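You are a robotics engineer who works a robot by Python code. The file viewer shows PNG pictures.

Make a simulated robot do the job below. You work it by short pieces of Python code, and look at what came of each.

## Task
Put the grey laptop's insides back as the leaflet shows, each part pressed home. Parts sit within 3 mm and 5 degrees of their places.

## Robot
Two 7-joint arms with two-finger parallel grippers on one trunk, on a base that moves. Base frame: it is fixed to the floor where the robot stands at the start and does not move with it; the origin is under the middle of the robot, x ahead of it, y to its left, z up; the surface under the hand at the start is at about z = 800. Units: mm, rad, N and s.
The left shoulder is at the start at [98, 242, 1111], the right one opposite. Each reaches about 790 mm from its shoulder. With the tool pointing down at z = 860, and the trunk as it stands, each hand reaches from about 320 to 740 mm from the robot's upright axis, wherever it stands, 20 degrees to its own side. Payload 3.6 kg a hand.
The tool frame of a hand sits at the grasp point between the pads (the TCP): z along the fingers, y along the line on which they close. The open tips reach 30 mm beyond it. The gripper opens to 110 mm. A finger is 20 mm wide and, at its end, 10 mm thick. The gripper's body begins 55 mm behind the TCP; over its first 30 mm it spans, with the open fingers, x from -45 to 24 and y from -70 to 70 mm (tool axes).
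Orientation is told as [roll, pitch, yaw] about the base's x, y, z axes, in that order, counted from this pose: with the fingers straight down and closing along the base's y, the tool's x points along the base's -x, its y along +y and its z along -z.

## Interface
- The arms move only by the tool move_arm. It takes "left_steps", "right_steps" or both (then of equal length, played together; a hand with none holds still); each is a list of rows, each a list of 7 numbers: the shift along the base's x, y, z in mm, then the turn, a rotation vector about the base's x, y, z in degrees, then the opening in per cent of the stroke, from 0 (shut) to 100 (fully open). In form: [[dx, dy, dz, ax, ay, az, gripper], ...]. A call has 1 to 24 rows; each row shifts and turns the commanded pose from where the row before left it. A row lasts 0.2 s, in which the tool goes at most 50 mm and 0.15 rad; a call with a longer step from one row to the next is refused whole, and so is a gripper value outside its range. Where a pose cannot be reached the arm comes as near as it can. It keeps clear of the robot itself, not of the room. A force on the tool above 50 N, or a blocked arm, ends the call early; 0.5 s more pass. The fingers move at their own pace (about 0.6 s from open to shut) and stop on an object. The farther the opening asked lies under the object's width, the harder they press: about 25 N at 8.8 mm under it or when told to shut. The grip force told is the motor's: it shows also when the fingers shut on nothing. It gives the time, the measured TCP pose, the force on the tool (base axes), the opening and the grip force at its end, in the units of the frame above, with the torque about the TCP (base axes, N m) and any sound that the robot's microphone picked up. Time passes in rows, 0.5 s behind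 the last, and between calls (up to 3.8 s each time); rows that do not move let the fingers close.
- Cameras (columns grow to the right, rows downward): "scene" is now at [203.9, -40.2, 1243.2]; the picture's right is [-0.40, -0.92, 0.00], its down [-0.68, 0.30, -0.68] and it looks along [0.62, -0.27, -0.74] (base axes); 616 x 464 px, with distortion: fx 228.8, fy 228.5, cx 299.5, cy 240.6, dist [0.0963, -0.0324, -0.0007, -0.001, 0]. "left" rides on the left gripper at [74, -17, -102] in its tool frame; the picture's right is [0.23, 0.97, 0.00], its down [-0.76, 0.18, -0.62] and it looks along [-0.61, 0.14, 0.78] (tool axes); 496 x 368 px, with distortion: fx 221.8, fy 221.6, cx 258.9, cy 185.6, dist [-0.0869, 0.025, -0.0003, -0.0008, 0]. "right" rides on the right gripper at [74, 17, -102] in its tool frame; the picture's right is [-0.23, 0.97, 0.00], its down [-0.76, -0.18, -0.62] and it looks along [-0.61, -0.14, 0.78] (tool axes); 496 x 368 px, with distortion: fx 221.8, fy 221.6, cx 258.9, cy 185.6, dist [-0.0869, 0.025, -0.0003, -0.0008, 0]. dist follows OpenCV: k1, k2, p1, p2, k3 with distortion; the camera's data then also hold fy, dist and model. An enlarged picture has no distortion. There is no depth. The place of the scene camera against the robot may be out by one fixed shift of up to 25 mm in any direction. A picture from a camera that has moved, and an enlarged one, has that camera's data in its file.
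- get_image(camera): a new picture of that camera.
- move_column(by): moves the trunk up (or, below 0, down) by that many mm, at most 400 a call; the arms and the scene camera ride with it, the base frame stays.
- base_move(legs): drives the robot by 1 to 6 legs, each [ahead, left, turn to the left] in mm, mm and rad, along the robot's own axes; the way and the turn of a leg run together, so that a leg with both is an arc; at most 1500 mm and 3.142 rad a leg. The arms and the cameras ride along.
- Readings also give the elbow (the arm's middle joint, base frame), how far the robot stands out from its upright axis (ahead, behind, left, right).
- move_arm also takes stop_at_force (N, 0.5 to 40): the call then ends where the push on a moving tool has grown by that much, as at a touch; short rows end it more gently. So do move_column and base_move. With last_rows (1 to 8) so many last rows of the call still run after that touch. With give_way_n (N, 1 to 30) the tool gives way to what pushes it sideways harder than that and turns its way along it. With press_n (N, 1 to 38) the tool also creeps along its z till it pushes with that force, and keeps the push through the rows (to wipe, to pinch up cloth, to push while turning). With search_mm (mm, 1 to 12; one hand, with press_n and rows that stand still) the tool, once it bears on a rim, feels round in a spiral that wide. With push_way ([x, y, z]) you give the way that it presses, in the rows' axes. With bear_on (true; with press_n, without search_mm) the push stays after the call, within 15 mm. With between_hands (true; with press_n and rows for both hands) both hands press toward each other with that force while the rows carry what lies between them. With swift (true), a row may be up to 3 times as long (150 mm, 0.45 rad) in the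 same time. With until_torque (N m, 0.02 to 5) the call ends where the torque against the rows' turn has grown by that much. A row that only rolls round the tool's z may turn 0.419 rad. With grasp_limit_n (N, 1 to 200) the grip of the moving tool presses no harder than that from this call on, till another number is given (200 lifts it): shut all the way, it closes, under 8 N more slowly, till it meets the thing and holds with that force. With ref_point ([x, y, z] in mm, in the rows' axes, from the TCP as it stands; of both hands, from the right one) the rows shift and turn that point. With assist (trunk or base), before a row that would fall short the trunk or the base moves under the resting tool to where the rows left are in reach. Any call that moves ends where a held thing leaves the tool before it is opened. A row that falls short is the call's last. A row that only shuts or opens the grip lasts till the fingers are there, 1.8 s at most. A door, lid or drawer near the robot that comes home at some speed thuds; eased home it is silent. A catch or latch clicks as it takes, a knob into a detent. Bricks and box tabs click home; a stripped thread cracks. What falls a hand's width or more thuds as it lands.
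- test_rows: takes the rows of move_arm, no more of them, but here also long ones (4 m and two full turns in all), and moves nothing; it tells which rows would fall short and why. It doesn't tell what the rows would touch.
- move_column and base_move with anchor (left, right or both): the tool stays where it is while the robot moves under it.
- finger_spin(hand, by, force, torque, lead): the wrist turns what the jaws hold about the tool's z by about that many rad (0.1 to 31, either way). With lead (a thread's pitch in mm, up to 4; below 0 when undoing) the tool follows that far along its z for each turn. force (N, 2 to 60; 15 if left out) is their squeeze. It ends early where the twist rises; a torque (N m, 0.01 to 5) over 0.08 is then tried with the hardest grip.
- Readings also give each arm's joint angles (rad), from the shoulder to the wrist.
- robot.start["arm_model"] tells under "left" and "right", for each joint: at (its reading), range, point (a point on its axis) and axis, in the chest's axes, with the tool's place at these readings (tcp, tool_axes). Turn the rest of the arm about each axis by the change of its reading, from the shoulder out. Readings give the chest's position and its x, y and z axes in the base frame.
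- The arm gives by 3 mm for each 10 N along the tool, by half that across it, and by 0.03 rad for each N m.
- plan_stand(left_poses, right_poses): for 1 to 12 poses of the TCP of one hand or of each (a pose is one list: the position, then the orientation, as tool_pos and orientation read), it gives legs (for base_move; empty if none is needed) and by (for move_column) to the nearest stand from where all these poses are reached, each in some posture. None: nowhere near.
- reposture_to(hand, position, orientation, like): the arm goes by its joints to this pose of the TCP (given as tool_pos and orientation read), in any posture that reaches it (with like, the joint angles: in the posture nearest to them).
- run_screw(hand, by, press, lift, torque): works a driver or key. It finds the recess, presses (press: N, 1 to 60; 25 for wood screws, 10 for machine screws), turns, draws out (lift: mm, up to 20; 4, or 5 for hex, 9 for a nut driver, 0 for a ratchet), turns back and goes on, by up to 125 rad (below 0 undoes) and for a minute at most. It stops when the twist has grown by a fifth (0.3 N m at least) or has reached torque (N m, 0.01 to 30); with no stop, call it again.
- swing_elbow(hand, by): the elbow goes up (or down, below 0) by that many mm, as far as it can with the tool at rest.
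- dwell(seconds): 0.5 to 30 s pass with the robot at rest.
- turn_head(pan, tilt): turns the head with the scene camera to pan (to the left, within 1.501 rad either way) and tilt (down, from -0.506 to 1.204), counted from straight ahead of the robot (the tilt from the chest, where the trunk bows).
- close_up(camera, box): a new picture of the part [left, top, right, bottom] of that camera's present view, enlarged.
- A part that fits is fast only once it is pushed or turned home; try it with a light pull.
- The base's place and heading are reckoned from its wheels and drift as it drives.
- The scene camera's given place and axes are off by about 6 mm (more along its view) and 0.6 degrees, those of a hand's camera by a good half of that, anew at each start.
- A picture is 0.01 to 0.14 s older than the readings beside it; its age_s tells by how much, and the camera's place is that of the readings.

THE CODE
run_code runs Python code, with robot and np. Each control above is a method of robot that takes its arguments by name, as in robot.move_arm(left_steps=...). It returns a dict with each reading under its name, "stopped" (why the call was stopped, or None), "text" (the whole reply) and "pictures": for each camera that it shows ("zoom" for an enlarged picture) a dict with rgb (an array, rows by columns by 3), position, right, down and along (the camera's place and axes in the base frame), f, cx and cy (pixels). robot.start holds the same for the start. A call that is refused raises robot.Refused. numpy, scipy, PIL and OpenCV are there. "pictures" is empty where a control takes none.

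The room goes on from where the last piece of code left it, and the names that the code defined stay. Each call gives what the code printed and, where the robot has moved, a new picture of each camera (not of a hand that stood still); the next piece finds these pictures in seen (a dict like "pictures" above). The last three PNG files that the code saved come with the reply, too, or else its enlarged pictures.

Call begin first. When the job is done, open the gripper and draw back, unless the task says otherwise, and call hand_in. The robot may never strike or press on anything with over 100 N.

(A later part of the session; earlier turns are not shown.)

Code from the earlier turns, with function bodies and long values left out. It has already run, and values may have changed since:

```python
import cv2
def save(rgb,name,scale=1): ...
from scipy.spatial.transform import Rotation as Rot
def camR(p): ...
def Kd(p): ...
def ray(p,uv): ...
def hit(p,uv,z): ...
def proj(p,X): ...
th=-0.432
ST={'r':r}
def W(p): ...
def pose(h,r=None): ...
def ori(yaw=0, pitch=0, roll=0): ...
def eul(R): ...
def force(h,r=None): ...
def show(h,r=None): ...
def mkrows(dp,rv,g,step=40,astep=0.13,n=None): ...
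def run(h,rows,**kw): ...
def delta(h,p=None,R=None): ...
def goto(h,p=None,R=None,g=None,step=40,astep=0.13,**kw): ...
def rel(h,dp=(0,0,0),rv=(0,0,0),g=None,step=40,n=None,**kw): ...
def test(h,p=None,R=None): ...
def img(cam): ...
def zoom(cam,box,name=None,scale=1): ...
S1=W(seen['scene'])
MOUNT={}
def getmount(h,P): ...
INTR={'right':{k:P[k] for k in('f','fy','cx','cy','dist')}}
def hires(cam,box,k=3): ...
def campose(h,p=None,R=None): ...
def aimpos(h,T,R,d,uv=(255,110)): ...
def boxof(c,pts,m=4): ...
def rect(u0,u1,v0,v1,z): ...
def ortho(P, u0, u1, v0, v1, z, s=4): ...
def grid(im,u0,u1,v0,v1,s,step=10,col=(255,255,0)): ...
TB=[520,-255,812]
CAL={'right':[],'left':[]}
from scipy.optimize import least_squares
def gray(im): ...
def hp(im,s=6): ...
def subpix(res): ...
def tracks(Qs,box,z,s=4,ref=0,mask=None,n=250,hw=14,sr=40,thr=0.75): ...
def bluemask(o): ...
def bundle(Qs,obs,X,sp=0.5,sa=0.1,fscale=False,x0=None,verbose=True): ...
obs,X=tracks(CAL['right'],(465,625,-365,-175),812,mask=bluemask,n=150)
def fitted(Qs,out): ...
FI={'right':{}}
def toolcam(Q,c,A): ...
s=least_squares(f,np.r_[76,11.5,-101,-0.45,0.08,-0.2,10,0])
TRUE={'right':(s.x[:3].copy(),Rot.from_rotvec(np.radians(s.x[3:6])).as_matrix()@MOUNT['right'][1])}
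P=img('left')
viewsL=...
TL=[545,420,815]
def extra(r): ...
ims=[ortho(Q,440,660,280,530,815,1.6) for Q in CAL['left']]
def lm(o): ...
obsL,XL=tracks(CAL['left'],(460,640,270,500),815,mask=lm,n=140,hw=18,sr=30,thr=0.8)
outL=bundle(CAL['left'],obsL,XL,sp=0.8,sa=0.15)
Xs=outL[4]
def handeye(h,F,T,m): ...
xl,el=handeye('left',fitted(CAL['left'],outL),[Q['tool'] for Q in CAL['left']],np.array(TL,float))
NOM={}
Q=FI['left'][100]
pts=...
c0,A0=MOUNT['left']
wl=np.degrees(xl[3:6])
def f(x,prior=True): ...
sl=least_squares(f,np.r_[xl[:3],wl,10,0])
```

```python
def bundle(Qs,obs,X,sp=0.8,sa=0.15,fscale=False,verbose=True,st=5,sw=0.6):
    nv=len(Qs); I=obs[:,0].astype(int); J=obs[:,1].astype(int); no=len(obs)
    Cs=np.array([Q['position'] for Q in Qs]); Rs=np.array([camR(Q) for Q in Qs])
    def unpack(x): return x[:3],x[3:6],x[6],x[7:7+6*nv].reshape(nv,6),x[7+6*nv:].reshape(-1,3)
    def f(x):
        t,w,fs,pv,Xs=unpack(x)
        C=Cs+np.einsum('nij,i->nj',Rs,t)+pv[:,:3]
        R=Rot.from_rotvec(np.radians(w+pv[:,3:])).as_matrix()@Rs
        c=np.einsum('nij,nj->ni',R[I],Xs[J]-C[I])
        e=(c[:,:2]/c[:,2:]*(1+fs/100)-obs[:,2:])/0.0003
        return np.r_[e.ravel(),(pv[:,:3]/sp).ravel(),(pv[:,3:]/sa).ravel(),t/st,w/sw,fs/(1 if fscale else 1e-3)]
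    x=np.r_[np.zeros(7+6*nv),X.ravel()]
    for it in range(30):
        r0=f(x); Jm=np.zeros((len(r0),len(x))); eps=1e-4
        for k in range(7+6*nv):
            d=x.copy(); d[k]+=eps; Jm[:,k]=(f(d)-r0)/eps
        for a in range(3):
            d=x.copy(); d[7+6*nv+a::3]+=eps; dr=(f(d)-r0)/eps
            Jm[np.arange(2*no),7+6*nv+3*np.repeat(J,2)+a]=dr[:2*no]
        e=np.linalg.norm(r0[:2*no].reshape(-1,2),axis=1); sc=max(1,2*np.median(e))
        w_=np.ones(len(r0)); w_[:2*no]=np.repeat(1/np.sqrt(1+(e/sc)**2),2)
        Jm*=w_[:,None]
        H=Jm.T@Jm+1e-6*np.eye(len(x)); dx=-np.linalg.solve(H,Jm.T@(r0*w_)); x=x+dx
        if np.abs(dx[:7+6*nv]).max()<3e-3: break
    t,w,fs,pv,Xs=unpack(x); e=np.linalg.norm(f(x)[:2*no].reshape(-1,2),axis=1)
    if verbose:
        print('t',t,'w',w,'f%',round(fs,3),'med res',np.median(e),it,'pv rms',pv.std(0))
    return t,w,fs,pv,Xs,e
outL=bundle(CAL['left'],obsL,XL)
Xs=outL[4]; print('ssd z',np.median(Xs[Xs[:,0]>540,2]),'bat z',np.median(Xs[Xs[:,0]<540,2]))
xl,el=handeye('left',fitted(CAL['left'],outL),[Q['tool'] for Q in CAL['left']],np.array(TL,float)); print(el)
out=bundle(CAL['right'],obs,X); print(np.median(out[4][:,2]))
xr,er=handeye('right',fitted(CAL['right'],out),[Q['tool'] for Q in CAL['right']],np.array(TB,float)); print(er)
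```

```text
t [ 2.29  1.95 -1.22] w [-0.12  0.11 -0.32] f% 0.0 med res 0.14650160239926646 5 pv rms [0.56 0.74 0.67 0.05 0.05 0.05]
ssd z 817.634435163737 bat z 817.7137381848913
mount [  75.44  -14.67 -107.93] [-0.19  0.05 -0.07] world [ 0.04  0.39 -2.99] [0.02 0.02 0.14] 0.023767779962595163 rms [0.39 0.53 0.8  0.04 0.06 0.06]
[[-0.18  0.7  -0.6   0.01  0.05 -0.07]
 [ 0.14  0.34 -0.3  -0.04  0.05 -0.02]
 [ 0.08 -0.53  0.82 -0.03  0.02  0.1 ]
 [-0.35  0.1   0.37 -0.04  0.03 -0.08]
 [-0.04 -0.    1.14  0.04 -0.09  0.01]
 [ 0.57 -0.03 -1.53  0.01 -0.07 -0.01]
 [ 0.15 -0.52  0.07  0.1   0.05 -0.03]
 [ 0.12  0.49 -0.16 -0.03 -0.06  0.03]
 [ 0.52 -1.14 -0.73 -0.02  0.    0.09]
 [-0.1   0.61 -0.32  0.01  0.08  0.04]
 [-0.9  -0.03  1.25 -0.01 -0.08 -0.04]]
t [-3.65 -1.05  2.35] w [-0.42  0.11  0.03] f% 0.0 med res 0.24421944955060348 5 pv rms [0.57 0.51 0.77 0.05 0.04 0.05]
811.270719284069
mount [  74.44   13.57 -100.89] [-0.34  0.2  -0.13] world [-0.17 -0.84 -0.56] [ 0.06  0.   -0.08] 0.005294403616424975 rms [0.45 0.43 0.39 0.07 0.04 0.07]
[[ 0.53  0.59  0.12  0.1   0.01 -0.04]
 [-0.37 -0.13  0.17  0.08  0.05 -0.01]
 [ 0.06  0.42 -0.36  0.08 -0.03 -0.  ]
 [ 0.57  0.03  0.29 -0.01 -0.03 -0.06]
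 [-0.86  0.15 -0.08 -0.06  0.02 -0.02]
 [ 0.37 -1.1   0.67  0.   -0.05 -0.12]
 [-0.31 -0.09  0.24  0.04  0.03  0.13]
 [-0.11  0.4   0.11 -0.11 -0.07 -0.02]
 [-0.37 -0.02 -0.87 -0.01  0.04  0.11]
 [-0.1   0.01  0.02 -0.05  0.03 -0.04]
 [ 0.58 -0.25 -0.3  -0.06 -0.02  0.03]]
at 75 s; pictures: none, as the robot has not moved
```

```python
FP={'left':pts,'right':[((1,-109.7/2),(140,248)),((-1,-109.7/2),(184,332)),((1,109.7/2),(802,109)),((-1,109.7/2),(800,214)),((1,-30.1),(275,220)),((-1,-30.1),(310,306)),((1,30.1),(642,139)),((1,-8.4),(398,193)),((1,8.4),(508,168))]}
for h,xx in (('left',xl),('right',xr)):
    Q=FI[h][100]; c0,A0=MOUNT[h]; wl=np.degrees(xx[3:6]); pp=FP[h]
    def f(x):
        c=x[:3]; A=Rot.from_rotvec(np.radians(x[3:6])).as_matrix()@A0
        X_=[[s*x[6],y+np.sign(y)*x[7],30] for (s,y),_ in pp]
        e=(proj(toolcam(Q,c,A),X_)-np.array([p for _,p in pp])).ravel()
        return np.r_[e,(x[3:6]-wl)/0.05,(x[6]-9.6)/0.3,(x[7]-0.95)/0.1]
    sl=least_squares(f,np.r_[xx[:3],wl,10,0]); print(h,xx[:3],sl.x,sl.fun)
    TRUE[h]=(sl.x[:3].copy(),Rot.from_rotvec(np.radians(sl.x[3:6])).as_matrix()@A0)
def settool(Q,p,R):
    c,A=TRUE[Q['hand']]; M=A@R.T
    Q.update(position=p+R@c,right=M[0],down=M[1],along=M[2],tool=(p,R)); return Q
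def fix(Q):
    if Q.get('fixed'): return Q
    Q=dict(Q); h=Q['hand']; c,A=NOM[h]
    R1=(A.T@camR(Q)).T; p1=Q['position']-R1@c; p2,R2=Q['tool']
    R=Rot.from_matrix([R1,R2]).mean().as_matrix(); p=(p1+p2)/2
    Q['fixed']=True; Q['read']=(p2,R2)
    return settool(Q,p,R)
def refix(Qs,obs_,X_):
    Qf=[fix(Q) for Q in Qs]
    o=bundle(Qf,obs_,X_,sp=0.5,sa=0.05,st=0.01,sw=0.001); return Qf,o
Qf,o=refix(CAL['left'],obsL,XL); Xs=o[4]; print('ssd z',np.median(Xs[Xs[:,0]>540,2]),'bat z',np.median(Xs[Xs[:,0]<540,2]),o[3][:,:3].mean(0))
Qf2,o2=refix(CAL['right'],obs,X); print(np.median(o2[4][:,2]),o2[3][:,:3].mean(0))
print(o[3]); print(o2[3])
```

```text
left [  75.44  -14.67 -107.93] [  74.31  -14.76 -104.23   -0.2     0.05   -0.04    9.7     1.04] [-0.95  0.61 -0.25 -0.08  0.23 -0.25 -0.45 -0.77  0.79  0.49  0.58 -1.05 -0.55  0.27  0.74  1.21 -0.21 -0.61 -0.14  0.03  0.64  0.32  0.9 ]
right [  74.44   13.57 -100.89] [  74.59   13.41 -100.61   -0.33    0.19   -0.08    9.47    0.94] [ 0.07 -0.35  0.24  0.55 -0.18 -1.99 -0.48 -2.07 -0.36 -0.95  0.17  1.86  0.08  1.96 -0.01 -0.17  0.49  1.35  0.12 -0.12  0.98 -0.42 -0.05]
t [0. 0. 0.] w [ 0. -0. -0.] f% 0.0 med res 0.1464654735910351 4 pv rms [0.24 0.53 0.44 0.02 0.02 0.02]
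ssd z 815.542595768432 bat z 815.6585020905802 [-0. -0. -0.]
t [0. 0. 0.] w [ 0. -0.  0.] f% 0.0 med res 0.25029699765167157 5 pv rms [0.55 0.42 0.3  0.02 0.03 0.04]
810.7727457782872 [ 0. -0.  0.]
[[-0.29  1.09 -0.37 -0.01 -0.01 -0.02]
 [ 0.04 -0.19 -0.06 -0.03  0.    0.  ]
 [ 0.59  0.68  0.52  0.01 -0.    0.02]
 [ 0.   -0.38 -0.12  0.03  0.05 -0.02]
 [-0.1   0.28 -0.3   0.05 -0.05  0.01]
 [-0.16 -0.03 -0.47  0.01  0.01  0.02]
 [ 0.05 -0.5   0.01  0.    0.02 -0.04]
 [ 0.28 -0.76 -0.55  0.02 -0.   -0.01]
 [-0.06 -0.36  0.15 -0.01 -0.01  0.04]
 [-0.22  0.44  0.18  0.02 -0.02 -0.02]
 [-0.13 -0.27  1.02  0.03 -0.    0.  ]]
[[ 0.5   0.15 -0.13  0.01 -0.03 -0.01]
 [ 0.19  0.06 -0.26 -0.03 -0.04 -0.  ]
 [-0.28  0.61 -0.55 -0.03 -0.02 -0.03]
 [ 1.19  0.07 -0.35  0.05 -0.   -0.01]
 [-0.51  0.59  0.2  -0.01  0.04  0.02]
 [-0.4  -0.38  0.07 -0.01  0.   -0.07]
 [-0.8  -0.24 -0.01  0.01 -0.05  0.03]
 [-0.52  0.15  0.48 -0.02  0.02  0.03]
 [ 0.04 -0.78  0.13  0.   -0.01  0.07]
 [ 0.32 -0.51  0.45  0.    0.04 -0.05]
 [ 0.28  0.27 -0.04  0.04  0.    0.04]]
at 75 s; pictures: none, as the robot has not moved
```

```python
for uv,vv in (((158,39),428),((372,42),-3)):
    d=ray(S1,uv)[0]; t=(vv-S1['position'][1])/d[1]; print(S1['position']+t*d)
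def snap(h,pts=None,k=4,box=None,m=4):
    if box is None: box=boxof(campose(h),pts,m)
    return fix(hires(h,box,k))
def look(h,T,R,d,pts,k=4,uv=(258,120),g=100):
    p=aimpos(h,T,R,d,uv); r=goto(h,p,R,g=g)
    ST['r']=robot.dwell(seconds=0.5)
    e=np.linalg.norm(pose(h)[0]-p)
    if e>4: print('short by',e)
    return snap(h,pts,k)
SH=[]
for T,yw,pt,d in [((600,165,806),0,15,230),((520,165,806),0,15,230),((520,70,806),0,15,230),((620,70,806),0,12,230),((570,70,806),0,12,330)]:
    R=ori(yw,pt); print(aimpos('left',T,R,d,(258,120)))
    SH.append(look('left',T,R,d,rect(max(450,T[0]-120),min(690,T[0]+120),max(-100,T[1]-170),min(245,T[1]+170),806)))
    show('left')
save(grid(ortho(SH[-1],445,695,-105,250,806,4),445,695,-105,250,4,20),'a.png')
```

```text
[ 913.11  428.   1069.11]
[ 927.21   -3.   1064.88]
[620.41 163.23 915.19]
left pos [622.92 163.86 916.  ] rpy [-0.34 15.18 -0.06] F [-1.05 -0.59 -0.4 ] T [-0.01  0.02  0.01] open 109.8 grip 0.0 elb [ 510.  394. 1162.] stop None
[540.41 163.23 915.19]
left pos [539.52 162.52 914.3 ] rpy [ 0.29 14.78  0.11] F [-0.12  0.5  -0.7 ] T [0.02 0.02 0.  ] open 109.8 grip 0.1 elb [ 501.  426. 1183.] stop None
[540.41  68.23 915.19]
left pos [540.21  68.58 916.7 ] rpy [-0.17 14.9  -0.06] F [-0.05 -0.13  0.2 ] T [-0.03 -0.01  0.02] open 109.8 grip 0.1 elb [ 503.  333. 1172.] stop None
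[634.67  68.23 916.11]
left pos [634.5   67.57 914.1 ] rpy [-0.11 11.97 -0.11] F [-0.46 -0.43  0.6 ] T [-0.01  0.02  0.  ] open 109.8 grip 0.0 elb [ 499.  299. 1125.] stop None
[ 568.25   60.07 1014.41]
left pos [ 569.69   61.25 1015.5 ] rpy [ 0.34 11.97  0.11] F [-0.52 -0.79 -0.7 ] T [-0.01 -0.03 -0.02] open 109.8 grip 0.1 elb [ 496.  327. 1200.] stop None
at 83 s; pictures: scene, left, a.png
```

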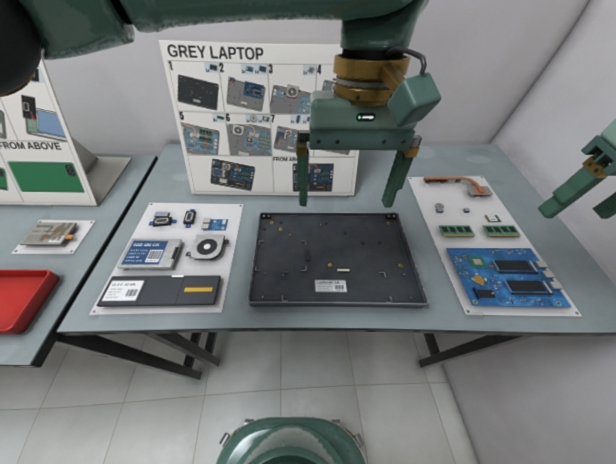

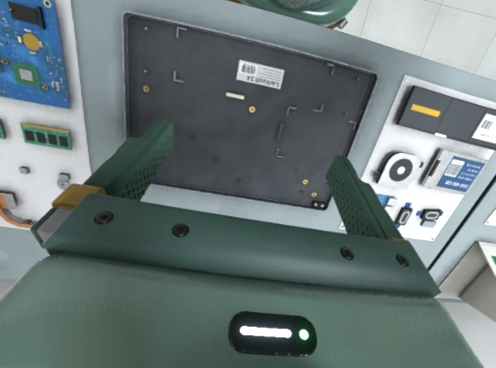

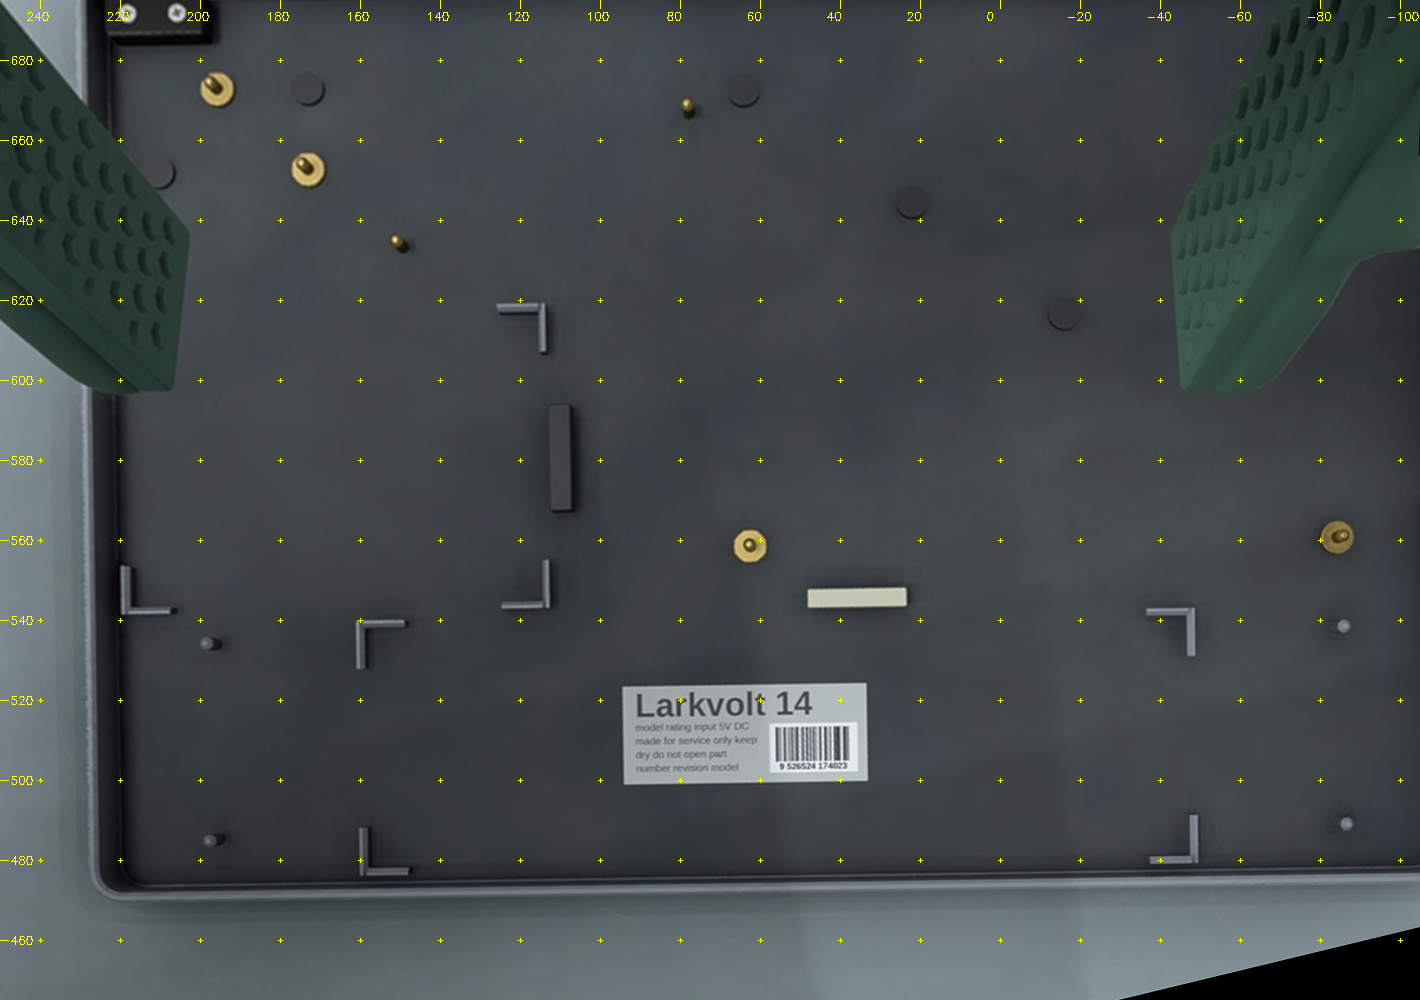

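```python
for T,yw,pt,d in [((640,170,806),0,10,200),((580,150,806),-10,-15,260),((580,130,806),-80,-10,270)]:
    R=ori(yw,pt); print(aimpos('left',T,R,d,(258,120)))
    SH.append(look('left',T,R,d,rect(max(465,T[0]-120),min(710,T[0]+120),max(-110,T[1]-150),min(235,T[1]+170),806)))
    show('left')
goto('left',[540,400,1000],ori(0,0))
for T,yw,pt,d in [((530,0,806),0,15,240),((635,-10,806),0,10,240),((580,10,806),0,12,330),((590,-10,806),10,-15,260)]:
    R=ori(yw,pt); print(aimpos('right',T,R,d,(258,120)))
    SH.append(look('right',T,R,d,rect(max(465,T[0]-130),min(710,T[0]+130),max(-115,T[1]-150),min(235,T[1]+170),806)))
    show('right')
ims=[ortho(Q,460,720,-120,240,806,1.3) for Q in SH]
while len(ims)%3: ims.append(ims[0]*0)
save(np.vstack([np.hstack(ims[i:i+3]) for i in range(0,len(ims),3)]),'a.png')
```

```text
[656.76 170.68 887.25]
left pos [655.25 168.75 888.  ] rpy [-0.06 10.03 -0.23] F [-0.82 -0.38  0.  ] T [-0.03  0.06  0.  ] open 109.8 grip 0.0 elb [ 510.  394. 1107.] stop None
[525.4  155.34 934.81]
left pos [526.51 155.64 933.8 ] rpy [ -0.23 -14.78  -9.74] F [-0.21  0.45  1.2 ] T [-0.03  0.01 -0.02] open 109.8 grip 0.1 elb [ 495.  447. 1176.] stop None
[566.63 176.86 947.58]
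left pos [565.84 177.08 947.3 ] rpy [  0.06 -10.26 -80.16] F [-0.01 -0.22 -0.6 ] T [ 0.01  0.   -0.01] open 109.8 grip 0.1 elb [ 493.  493. 1114.] stop None
[549.32   2.68 925.6 ]
right pos [550.03   4.06 923.2 ] rpy [ 0.06 14.84 -0.17] F [0.15 0.4  0.7 ] T [ 0.01 -0.02  0.  ] open 110.1 grip 0.1 elb [ 471. -252. 1173.] stop None
[643.82  -7.32 926.83]
right pos [643.61  -7.85 927.9 ] rpy [ 0.34 10.31  0.23] F [ 0.33 -0.73 -0.1 ] T [ 0.02  0.03 -0.01] open 110.1 grip 0.1 elb [ 486. -219. 1158.] stop None
[ 578.47   20.51 1014.92]
right pos [ 578.26   20.93 1015.2 ] rpy [-0.46 11.86  0.11] F [-0.09 -0.04 -0.3 ] T [ 0.   -0.01  0.01] open 110.1 grip 0.0 elb [ 469. -223. 1223.] stop None
[535.19 -15.18 935.29]
right pos [535.92 -14.77 935.3 ] rpy [ -0.   -15.13   9.74] F [-0.29 -0.8  -0.2 ] T [0.01 0.02 0.03] open 110.1 grip 0.1 elb [ 434. -304. 1173.] stop None
at 100 s; pictures: scene, right, left, a.png
```

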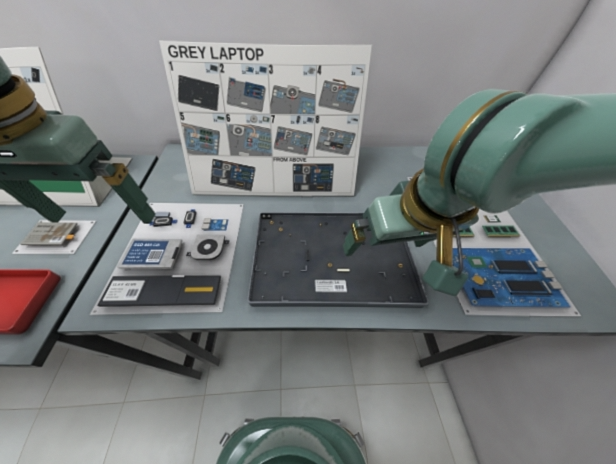

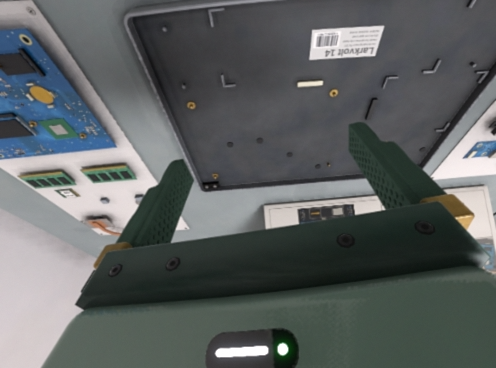

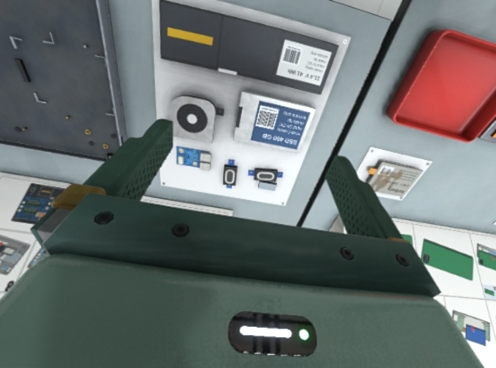

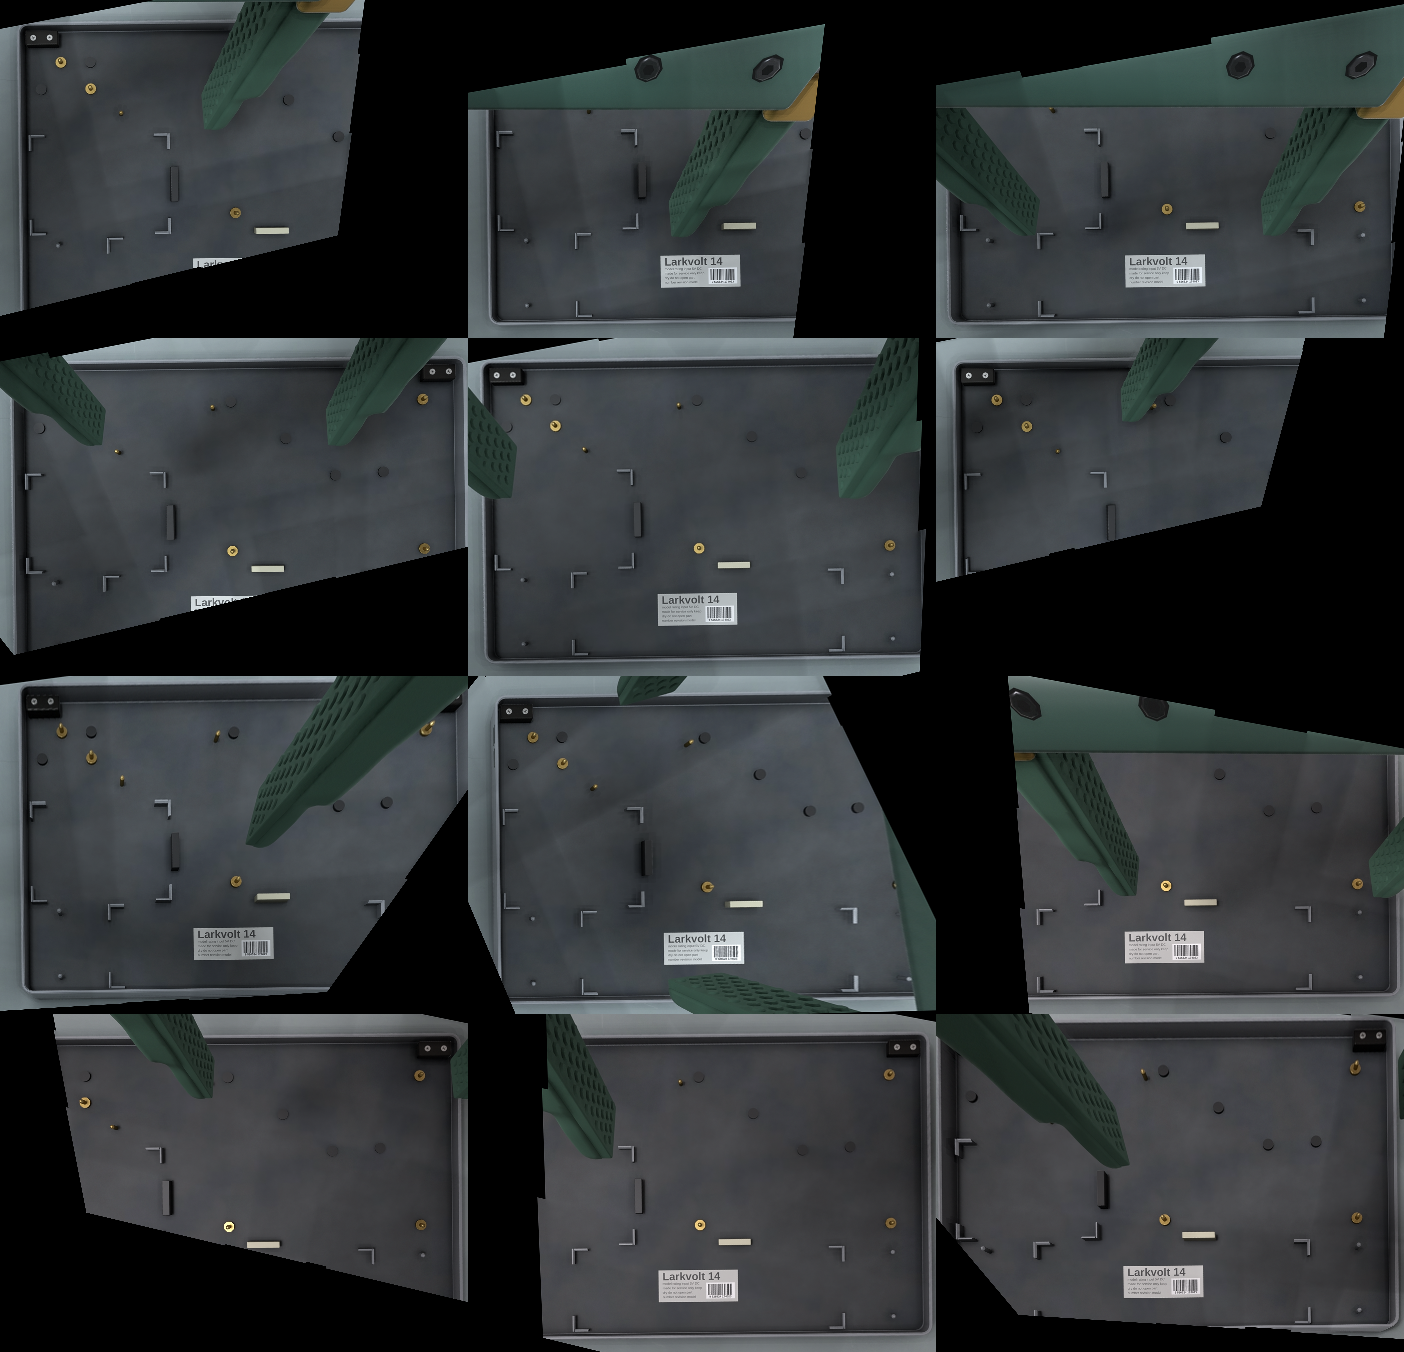

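```python
def patch(Q,X,hw,s=8):
    return ortho(Q,X[0]-hw-0.5/s,X[0]+hw,X[1]-hw-0.5/s,X[1]+hw,X[2],s)   # centre pixel = hw*s
def match(Q,X,tm,hw,sr,s=8,sig=10):
    g=hp(patch(Q,X,hw+sr,s),sig)
    res=cv2.matchTemplate(g,tm,cv2.TM_CCOEFF_NORMED); xx,yy,mx=subpix(res)
    return np.array([X[0]-(yy-sr*s)/s,X[1]-(xx-sr*s)/s,X[2]]),mx
def templ(Q,X,hw,s=8,sig=10):
    g=hp(patch(Q,X,hw+3,s),sig); return g[3*s:-3*s,3*s:-3*s]
def moved(Q,dp,dw=None):
    Q=dict(Q); R=camR(Q)
    if dw is not None: R=Rot.from_rotvec(np.radians(dw)).as_matrix()@R
    Q.update(position=Q['position']+dp,right=R[0],down=R[1],along=R[2])
    if 'hand' in Q:
        c,A=TRUE[Q['hand']]; Rt=(A.T@R).T; Q['tool']=(Q['position']-Rt@c,Rt)
    return Q
def mapfit(Qs,LM,iters=3,sr0=8,thr=0.7,sp=0.5,sa=0.04):
    # LM: name -> [X, ref view, hw]
    Qc=list(Qs); names=list(LM); Xc=np.array([LM[n][0] for n in names],float)
    for it in range(iters):
        sr=sr0 if it==0 else 2; ob=[]
        for j,n in enumerate(names):
            _,ref,hw=LM[n]; tm=templ(Qc[ref],Xc[j],hw)
            for i,Q in enumerate(Qc):
                Y,mx=match(Q,Xc[j],tm,hw,sr)
                if mx>thr:
                    c=(Y-Q['position'])@camR(Q).T; ob.append((i,j,c[0]/c[2],c[1]/c[2]))
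        ob=np.array(ob); o=bundle(Qs,ob,Xc,sp=sp,sa=sa,st=0.01,sw=0.001)
        Xc=o[4]; Qc=[moved(Q,p[:3],p[3:]) for Q,p in zip(Qs,o[3])]
    cnt=np.bincount(ob[:,1].astype(int),minlength=len(names))
    for j,n in enumerate(names): print(n,Xc[j],cnt[j],np.round(np.median(o[5][ob[:,1]==j]),1))
    print(o[3][:,:3].T, np.bincount(ob[:,0].astype(int)))
    return Qc,dict(zip(names,Xc))
def onz(Q,uv_z,z):
    X=np.array(uv_z,float); C=Q['position']; return C+(X-C)*(z-C[2])/(X[2]-C[2])
Q=SH[4]
raw={'lab1':(519,85,5),'lab2':(519,68,5),'lab3':(519,51,5),'lab4':(505,85,5),'lab5':(506,56,5),'lab6':(506,38,5),'wMB1':(558.5,62.5,6),'wMB2':(560.8,-84.3,6),'wIO1':(672.7,195.8,6),'wIO2':(652.7,173,6),'conL':(545.5,47,4),'conR':(545.8,24,4),'scrL':(692,205.8,3),'gB1':(538,158,5),'gB2':(541,-46,5),'gS1':(545,115,5),'gS2':(617,116,5),'gB3':(480,158,4),'pad1':(644.5,22,6),'pad2':(672.5,64,6)}
LM={k:[onz(Q,(a,b,806),811 if k[:3]!='scr' else 816),4,hw] for k,(a,b,hw) in raw.items()}
Q=SH[10]
LM['wMB3']=[onz(Q,(720-(1075-1014)/1.3,240-(889-468)/1.3,806),811),10,6]
LM['scrR']=[onz(Q,(720-(1047-1014)/1.3,240-(897-468)/1.3,806),816),10,3]
SHc,XM=mapfit(SH,LM)
```

```text
t [ 0.  0. -0.] w [ 0. -0. -0.] f% 0.0 med res 0.33941094384393355 8 pv rms [0.34 0.31 0.46 0.01 0.03 0.07]
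t [ 0.  0. -0.] w [ 0. -0. -0.] f% 0.0 med res 0.33878764252538723 7 pv rms [0.35 0.31 0.46 0.01 0.03 0.07]
t [ 0.  0. -0.] w [ 0. -0. -0.] f% 0.0 med res 0.34145093177519703 10 pv rms [0.34 0.31 0.46 0.01 0.03 0.07]
lab1 [518.98  84.21 811.46] 10 0.2
lab2 [518.9   67.5  811.48] 8 0.1
lab3 [518.81  50.8  811.47] 8 0.2
lab4 [505.25  84.25 811.47] 8 0.3
lab5 [506.08  55.75 811.49] 8 0.1
lab6 [506.04  38.09 811.49] 8 0.2
wMB1 [557.38  61.92 812.95] 10 0.4
wMB2 [559.26 -81.59 812.83] 5 0.7
wIO1 [669.63 191.94 812.58] 4 0.4
wIO2 [649.99 169.71 812.8 ] 5 0.5
conL [544.54  46.66 815.65] 11 0.3
conR [544.76  24.52 815.67] 11 0.5
scrL [685.7  199.27 817.78] 5 0.1
gB1 [537.57 154.52 815.19] 10 0.3
gB2 [539.7  -43.45 815.11] 8 0.8
gS1 [544.4  112.87 815.17] 10 0.3
gS2 [614.21 113.48 814.93] 10 0.5
gB3 [481.36 154.78 815.2 ] 7 0.6
pad1 [641.66  21.82 811.87] 6 0.5
pad2 [669.29  62.92 811.81] 6 0.8
wMB3 [670.06 -80.34 813.09] 3 0.3
scrR [688.59 -84.41 817.88] 4 0.8
[[ 0.22  0.32  0.19  0.35 -0.07 -0.34 -0.59  0.24  0.1   0.09  0.2  -0.71]
 [-0.08 -0.14 -0.37  0.57 -0.13 -0.01  0.28 -0.29 -0.24 -0.26  0.58  0.11]
 [-0.61  0.11 -0.58  0.33 -0.44 -0.55  0.35  0.16  0.8   0.11 -0.29  0.6 ]] [10 12 15 11 20  4 16 17 15 10 19 16]
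at 100 s; pictures: none, as the robot has not moved
```

```python
da=np.radians(0.72); Rd=np.array([[np.cos(da),np.sin(da),0],[-np.sin(da),np.cos(da),0],[0,0,1]])
th=th+da; Ru=np.array([[np.cos(th),np.sin(th),0],[-np.sin(th),np.cos(th),0],[0,0,1]])
def rotQ(Q):
    Q=dict(Q)
    for k in ('position','right','down','along'): Q[k]=Rd@Q[k]
    for k in ('tool','read'):
        if k in Q: Q[k]=(Rd@Q[k][0],Rd@Q[k][1])
    return Q
SHc=[rotQ(Q) for Q in SHc]; XM={k:Rd@v for k,v in XM.items()}
MBV=[rotQ(moved(Q,p[:3],p[3:])) for Q,p in zip(Qf2,o2[3])]
LMV=[rotQ(moved(Q,p[:3],p[3:])) for Q,p in zip(Qf,o[3])]
for k,v in XM.items(): print(k,v)
def valid(Q,u0,u1,v0,v1,z,s):
    o=ortho(Q,u0,u1,v0,v1,z,s); oi=o.astype(int)
    bad=((oi[...,1]-oi[...,0]>10)&(oi[...,1]-oi[...,2]>3))|(oi.sum(2)==0)
    bad=cv2.dilate(cv2.morphologyEx(bad.astype(np.uint8),cv2.MORPH_OPEN,np.ones((5,5),np.uint8)),np.ones((15,15),np.uint8))>0
    o=o.astype(np.float32); o[bad]=np.nan; return o
import warnings; warnings.simplefilter('ignore')
box=(470,712,-118,228)
M=np.nan_to_num(np.nanmedian([valid(Q,*box,813,4) for Q in SHc],axis=0)).astype(np.uint8)
def gam(im,g=0.6): return (255*(np.asarray(im)/255.)**g).astype(np.uint8)
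save(grid(gam(M,0.8),*box,4,20),'a.png')
def crop(Q,X,hw,px=300):
    # view as the camera sees it, turned so that world up/ahead is up
    C=Q['position']; a=np.array(X,float)-C; d=np.linalg.norm(a); a/=d
    rt=np.cross(a,[0,0,1.]) if abs(a[2])<0.97 else np.array([0,-1.,0])-a*(-a[1]); rt/=np.linalg.norm(rt); dn=np.cross(a,rt)
    t=np.linspace(-hw,hw,px); A,B=np.meshgrid(t,t)
    Pw=np.array(X,float)+A[...,None]*rt+B[...,None]*dn
    uv=proj(Q,Pw.reshape(-1,3)).astype(np.float32)
    return cv2.remap(np.asarray(Q['rgb'],np.uint8),uv[:,0].reshape(px,px),uv[:,1].reshape(px,px),cv2.INTER_CUBIC)
rows=[]
for X_ in ([*XM['wIO2'][:2],815],[633,139,815],[535,187,815],[*XM['gS2'][:2],814]):
    rows.append(np.hstack([crop(SHc[i],X_,10,250) for i in (0,3,6,7,11)]))
save(gam(np.vstack(rows),0.7),'b.png')
```

```text
lab1 [520.    77.68 811.46]
lab2 [519.71  60.97 811.48]
lab3 [519.41  44.27 811.47]
lab4 [506.27  77.89 811.47]
lab5 [506.75  49.39 811.49]
lab6 [506.48  31.72 811.49]
wMB1 [558.12  54.92 812.95]
wMB2 [558.19 -88.62 812.83]
wIO1 [671.99 183.51 812.58]
wIO2 [652.07 161.53 812.8 ]
conL [545.08  39.81 815.65]
conR [545.02  17.67 815.67]
scrL [688.15 190.63 817.78]
gB1 [539.47 147.76 815.19]
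gB2 [539.11 -50.23 815.11]
gS1 [545.78 106.02 815.17]
gS2 [615.58 105.76 814.93]
gB3 [483.27 148.72 815.2 ]
pad1 [641.89  13.75 811.87]
pad2 [670.02  54.51 811.81]
wMB3 [668.99 -88.75 813.09]
scrR [687.48 -93.05 817.88]
at 100 s; pictures: a.png, b.png
```

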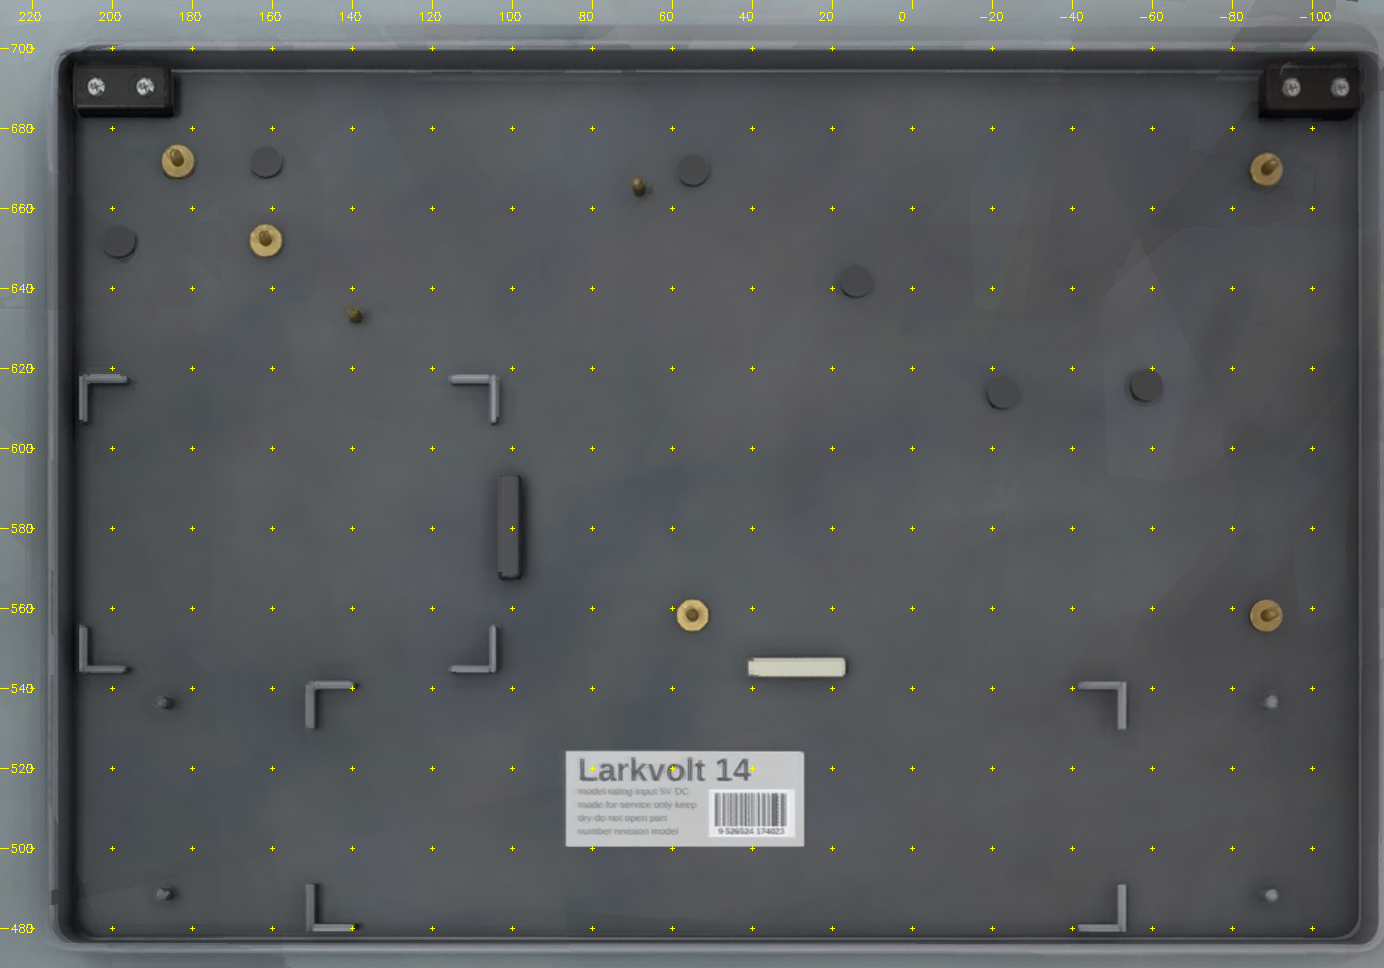

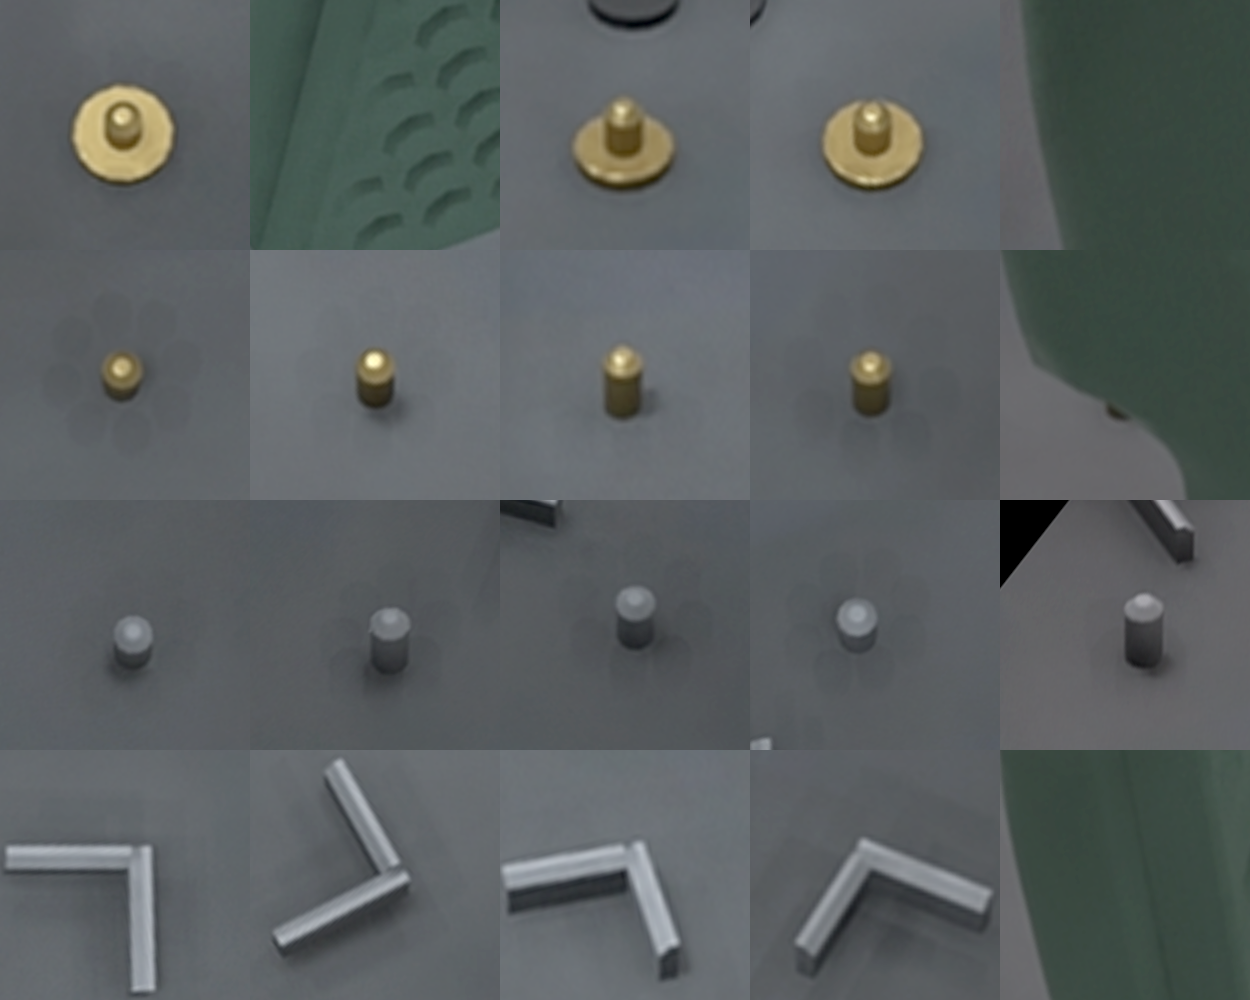

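```python
def tri(Qs,Ys):
    A=np.zeros((3,3)); b=np.zeros(3)
    for Q,Y in zip(Qs,Ys):
        d=np.array(Y,float)-Q['position']; d/=np.linalg.norm(d); M_=np.eye(3)-np.outer(d,d); A+=M_; b+=M_@Q['position']
    X=np.linalg.solve(A,b)
    e=[np.linalg.norm(np.cross(X-Q['position'],(np.array(Y)-Q['position'])/np.linalg.norm(np.array(Y)-Q['position']))) for Q,Y in zip(Qs,Ys)]
    return X,np.array(e)
def sheet(Qs,Xs,hw=5,s=16,g=0.7,circ=None):
    rows=[]
    for X_ in Xs:
        row=[]
        for Q in Qs:
            im=gam(patch(Q,X_,hw,s),g); c=int(hw*s)
            for k in range(-int(hw),int(hw)+1):
                cv2.line(im,(c+k*s,0),(c+k*s,4 if k else 12),(255,255,0)); cv2.line(im,(0,c+k*s),(4 if k else 12,c+k*s),(255,255,0))
            cv2.drawMarker(im,(c,c),(255,0,0),cv2.MARKER_CROSS,7,1)
            if circ: cv2.circle(im,(c,c),int(round(circ*s)),(0,255,0),1)
            row.append(im)
        rows.append(np.hstack(row))
    return np.vstack(rows)
PIN={'MB1':[558.12,54.92],'MB2':[558.19,-88.62],'MB3':[669.6,-88.6],'IO1':[672.0,183.5],'IO2':[652.07,161.53],'F1':[633.2,139.2],'F2':[665.2,68.3],'SL1':[536.5,186.6],'SL2':[488.5,186.6],'SR1':[536.5,-89.8],'SR2':[488.5,-89.8]}
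save(sheet(SHc,[[*PIN[k],817] for k in list(PIN)[:6]],hw=4,s=16),'a.png')
save(sheet(SHc,[[*PIN[k],817] for k in list(PIN)[6:]],hw=4,s=16),'b.png')
```

```text
at 100 s; pictures: a.png, b.png
```

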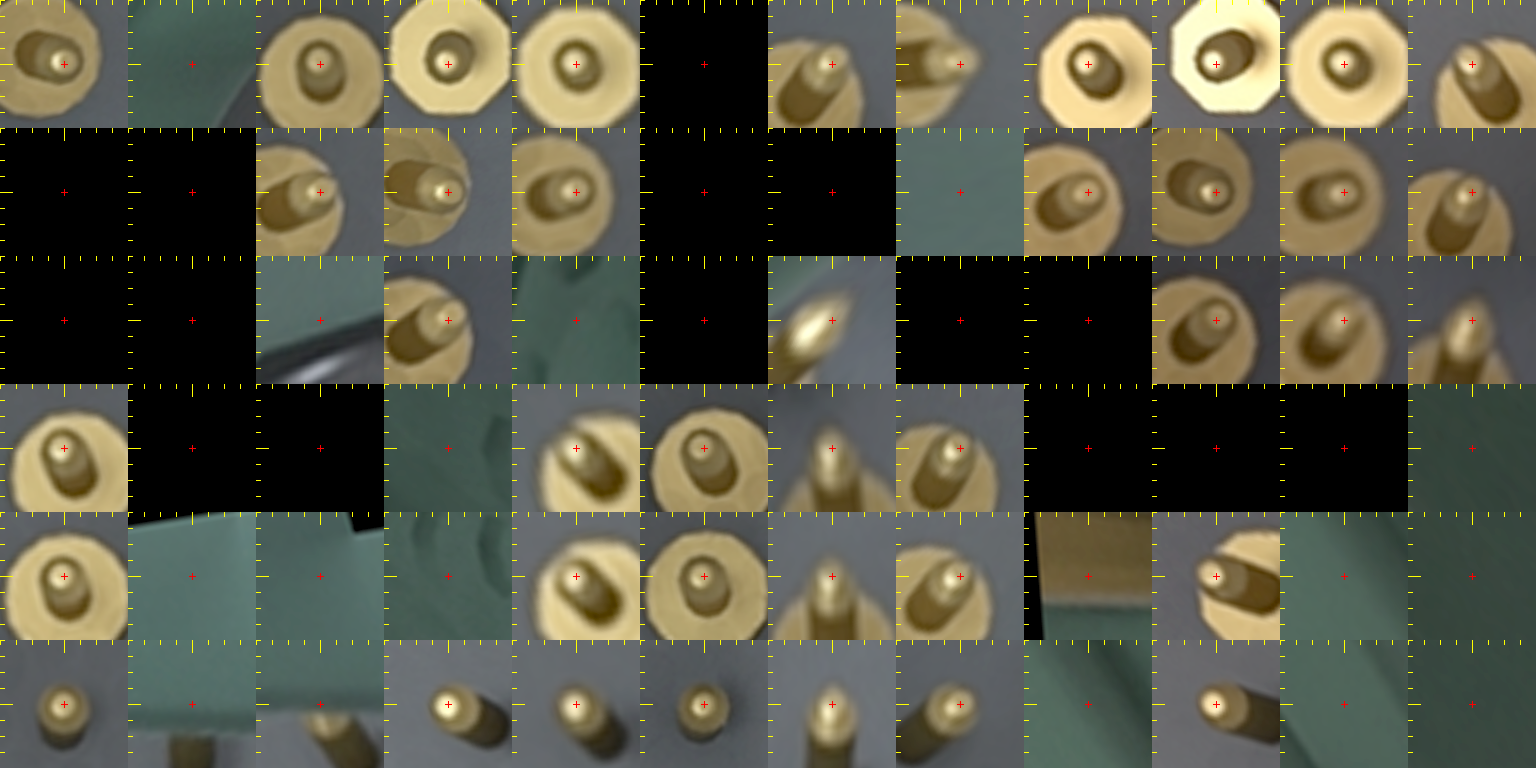

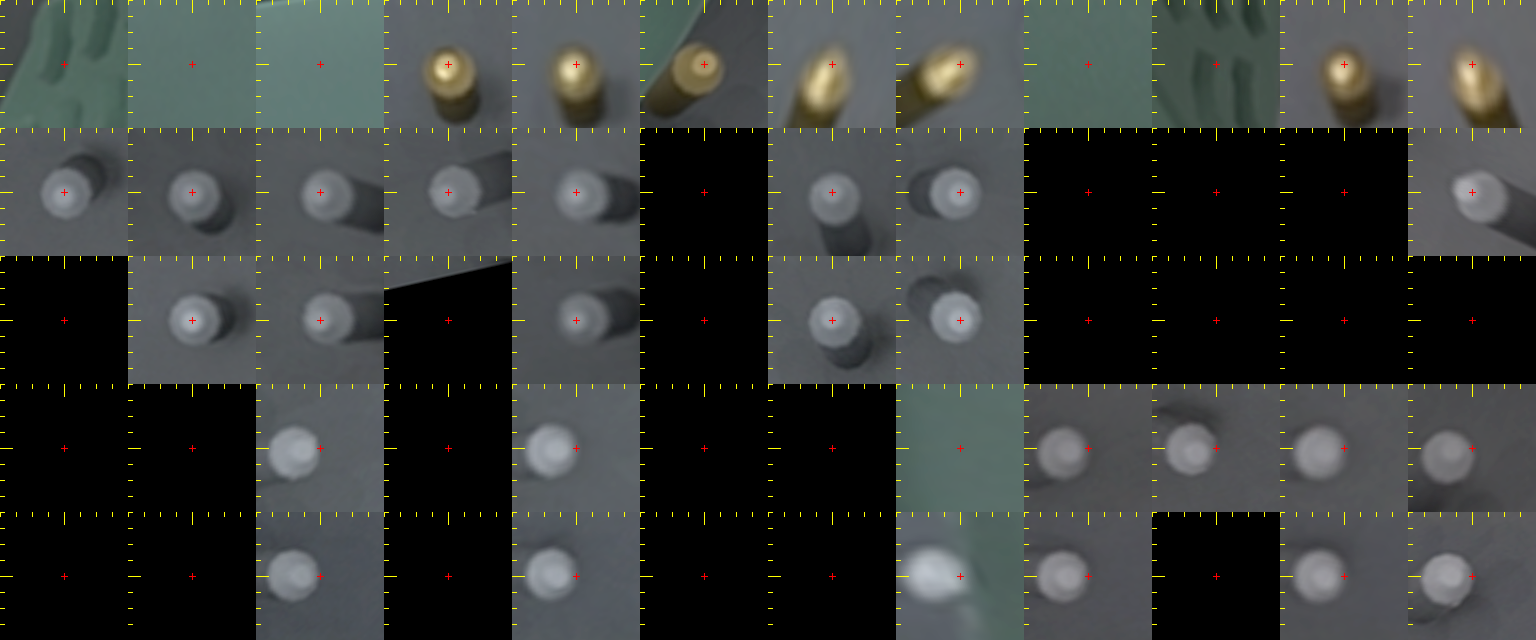

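```python
PIN={'MB1':[558.25,54.95],'MB2':[558.25,-88.4],'MB3':[669.9,-88.3],'IO1':[671.9,183.7],'IO2':[652.07,161.7],'F1':[633.1,139.3],'F2':[664.85,68.45],'SL1':[536.4,186.6],'SL2':[488.5,186.6],'SR1':[536.3,-88.45],'SR2':[488.5,-88.45]}
goto('right',[540,-200,980],ori(0,0))
RM=[]
for T,yw,pt,d in [((660,-275,806),0,12,220),((730,-265,806),0,0,230),((770,-275,806),0,-8,230),((690,-275,806),0,-20,240),((690,-275,806),50,-10,260),((690,-275,806),-50,-10,260)]:
    R=ori(yw,pt); p=aimpos('right',T,R,d,(258,120)); print(p,end=' '); t=test('right',p,R)
    if 'every row' not in t['text']: continue
    RM.append(look('right',T,R,d,rect(590,850,-375,-180,806)))
    show('right')
ims=[ortho(Q,590,860,-385,-170,806,2) for Q in RM]
while len(ims)%3: ims.append(ims[0]*0)
save(np.vstack([np.hstack(ims[i:i+3]) for i in range(0,len(ims),3)]),'a.png')
```

```text
[ 676.27 -274.06  906.79] every row is in reach
right pos [ 676.6 -272.7  907. ] rpy [-0.46 12.2  -0.03] F [-0.31 -0.03  0.  ] T [-0.01  0.01  0.  ] open 110.1 grip 0.0 elb [ 432. -312. 1133.] stop None
[ 721.33 -263.19  917.25] every row is in reach
right pos [ 722.86 -264.22  916.7 ] rpy [ 0.06  0.06 -0.09] F [-0.67  0.03 -0.9 ] T [ 0.01 -0.02 -0.01] open 110.1 grip 0.1 elb [ 436. -312. 1131.] stop None
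[ 745.93 -273.19  914.96] every row is in reach
right pos [ 744.79 -273.39  913.8 ] rpy [ 0.   -8.02 -0.03] F [ 0.44 -0.24  0.5 ] T [ 0.04 -0.   -0.03] open 110.1 grip 0.0 elb [ 433. -316. 1126.] stop None
[ 637.22 -272.32  915.06] every row is in reach
right pos [ 636.78 -271.29  915.6 ] rpy [ -0.34 -20.05   0.2 ] F [-0.41 -0.07 -0.4 ] T [-0.02  0.02 -0.01] open 110.1 grip 0.1 elb [ 312. -398. 1120.] stop None
[ 658.72 -305.41  939.58] every row is in reach
right pos [ 658.37 -305.24  938.5 ] rpy [ 0.52 -9.97 49.99] F [ 0.02 -0.54 -0.4 ] T [-0.01  0.02  0.02] open 110.1 grip 0.0 elb [ 353. -379. 1130.] stop None
[ 665.49 -238.91  939.58] every row is in reach
right pos [ 666.93 -239.46  940.3 ] rpy [ -0.4  -10.2  -49.94] F [ 0.26 -0.1   0.6 ] T [-0.04 -0.02  0.  ] open 110.1 grip 0.1 elb [ 391. -347. 1169.] stop None
at 113 s; pictures: scene, right, a.png
```

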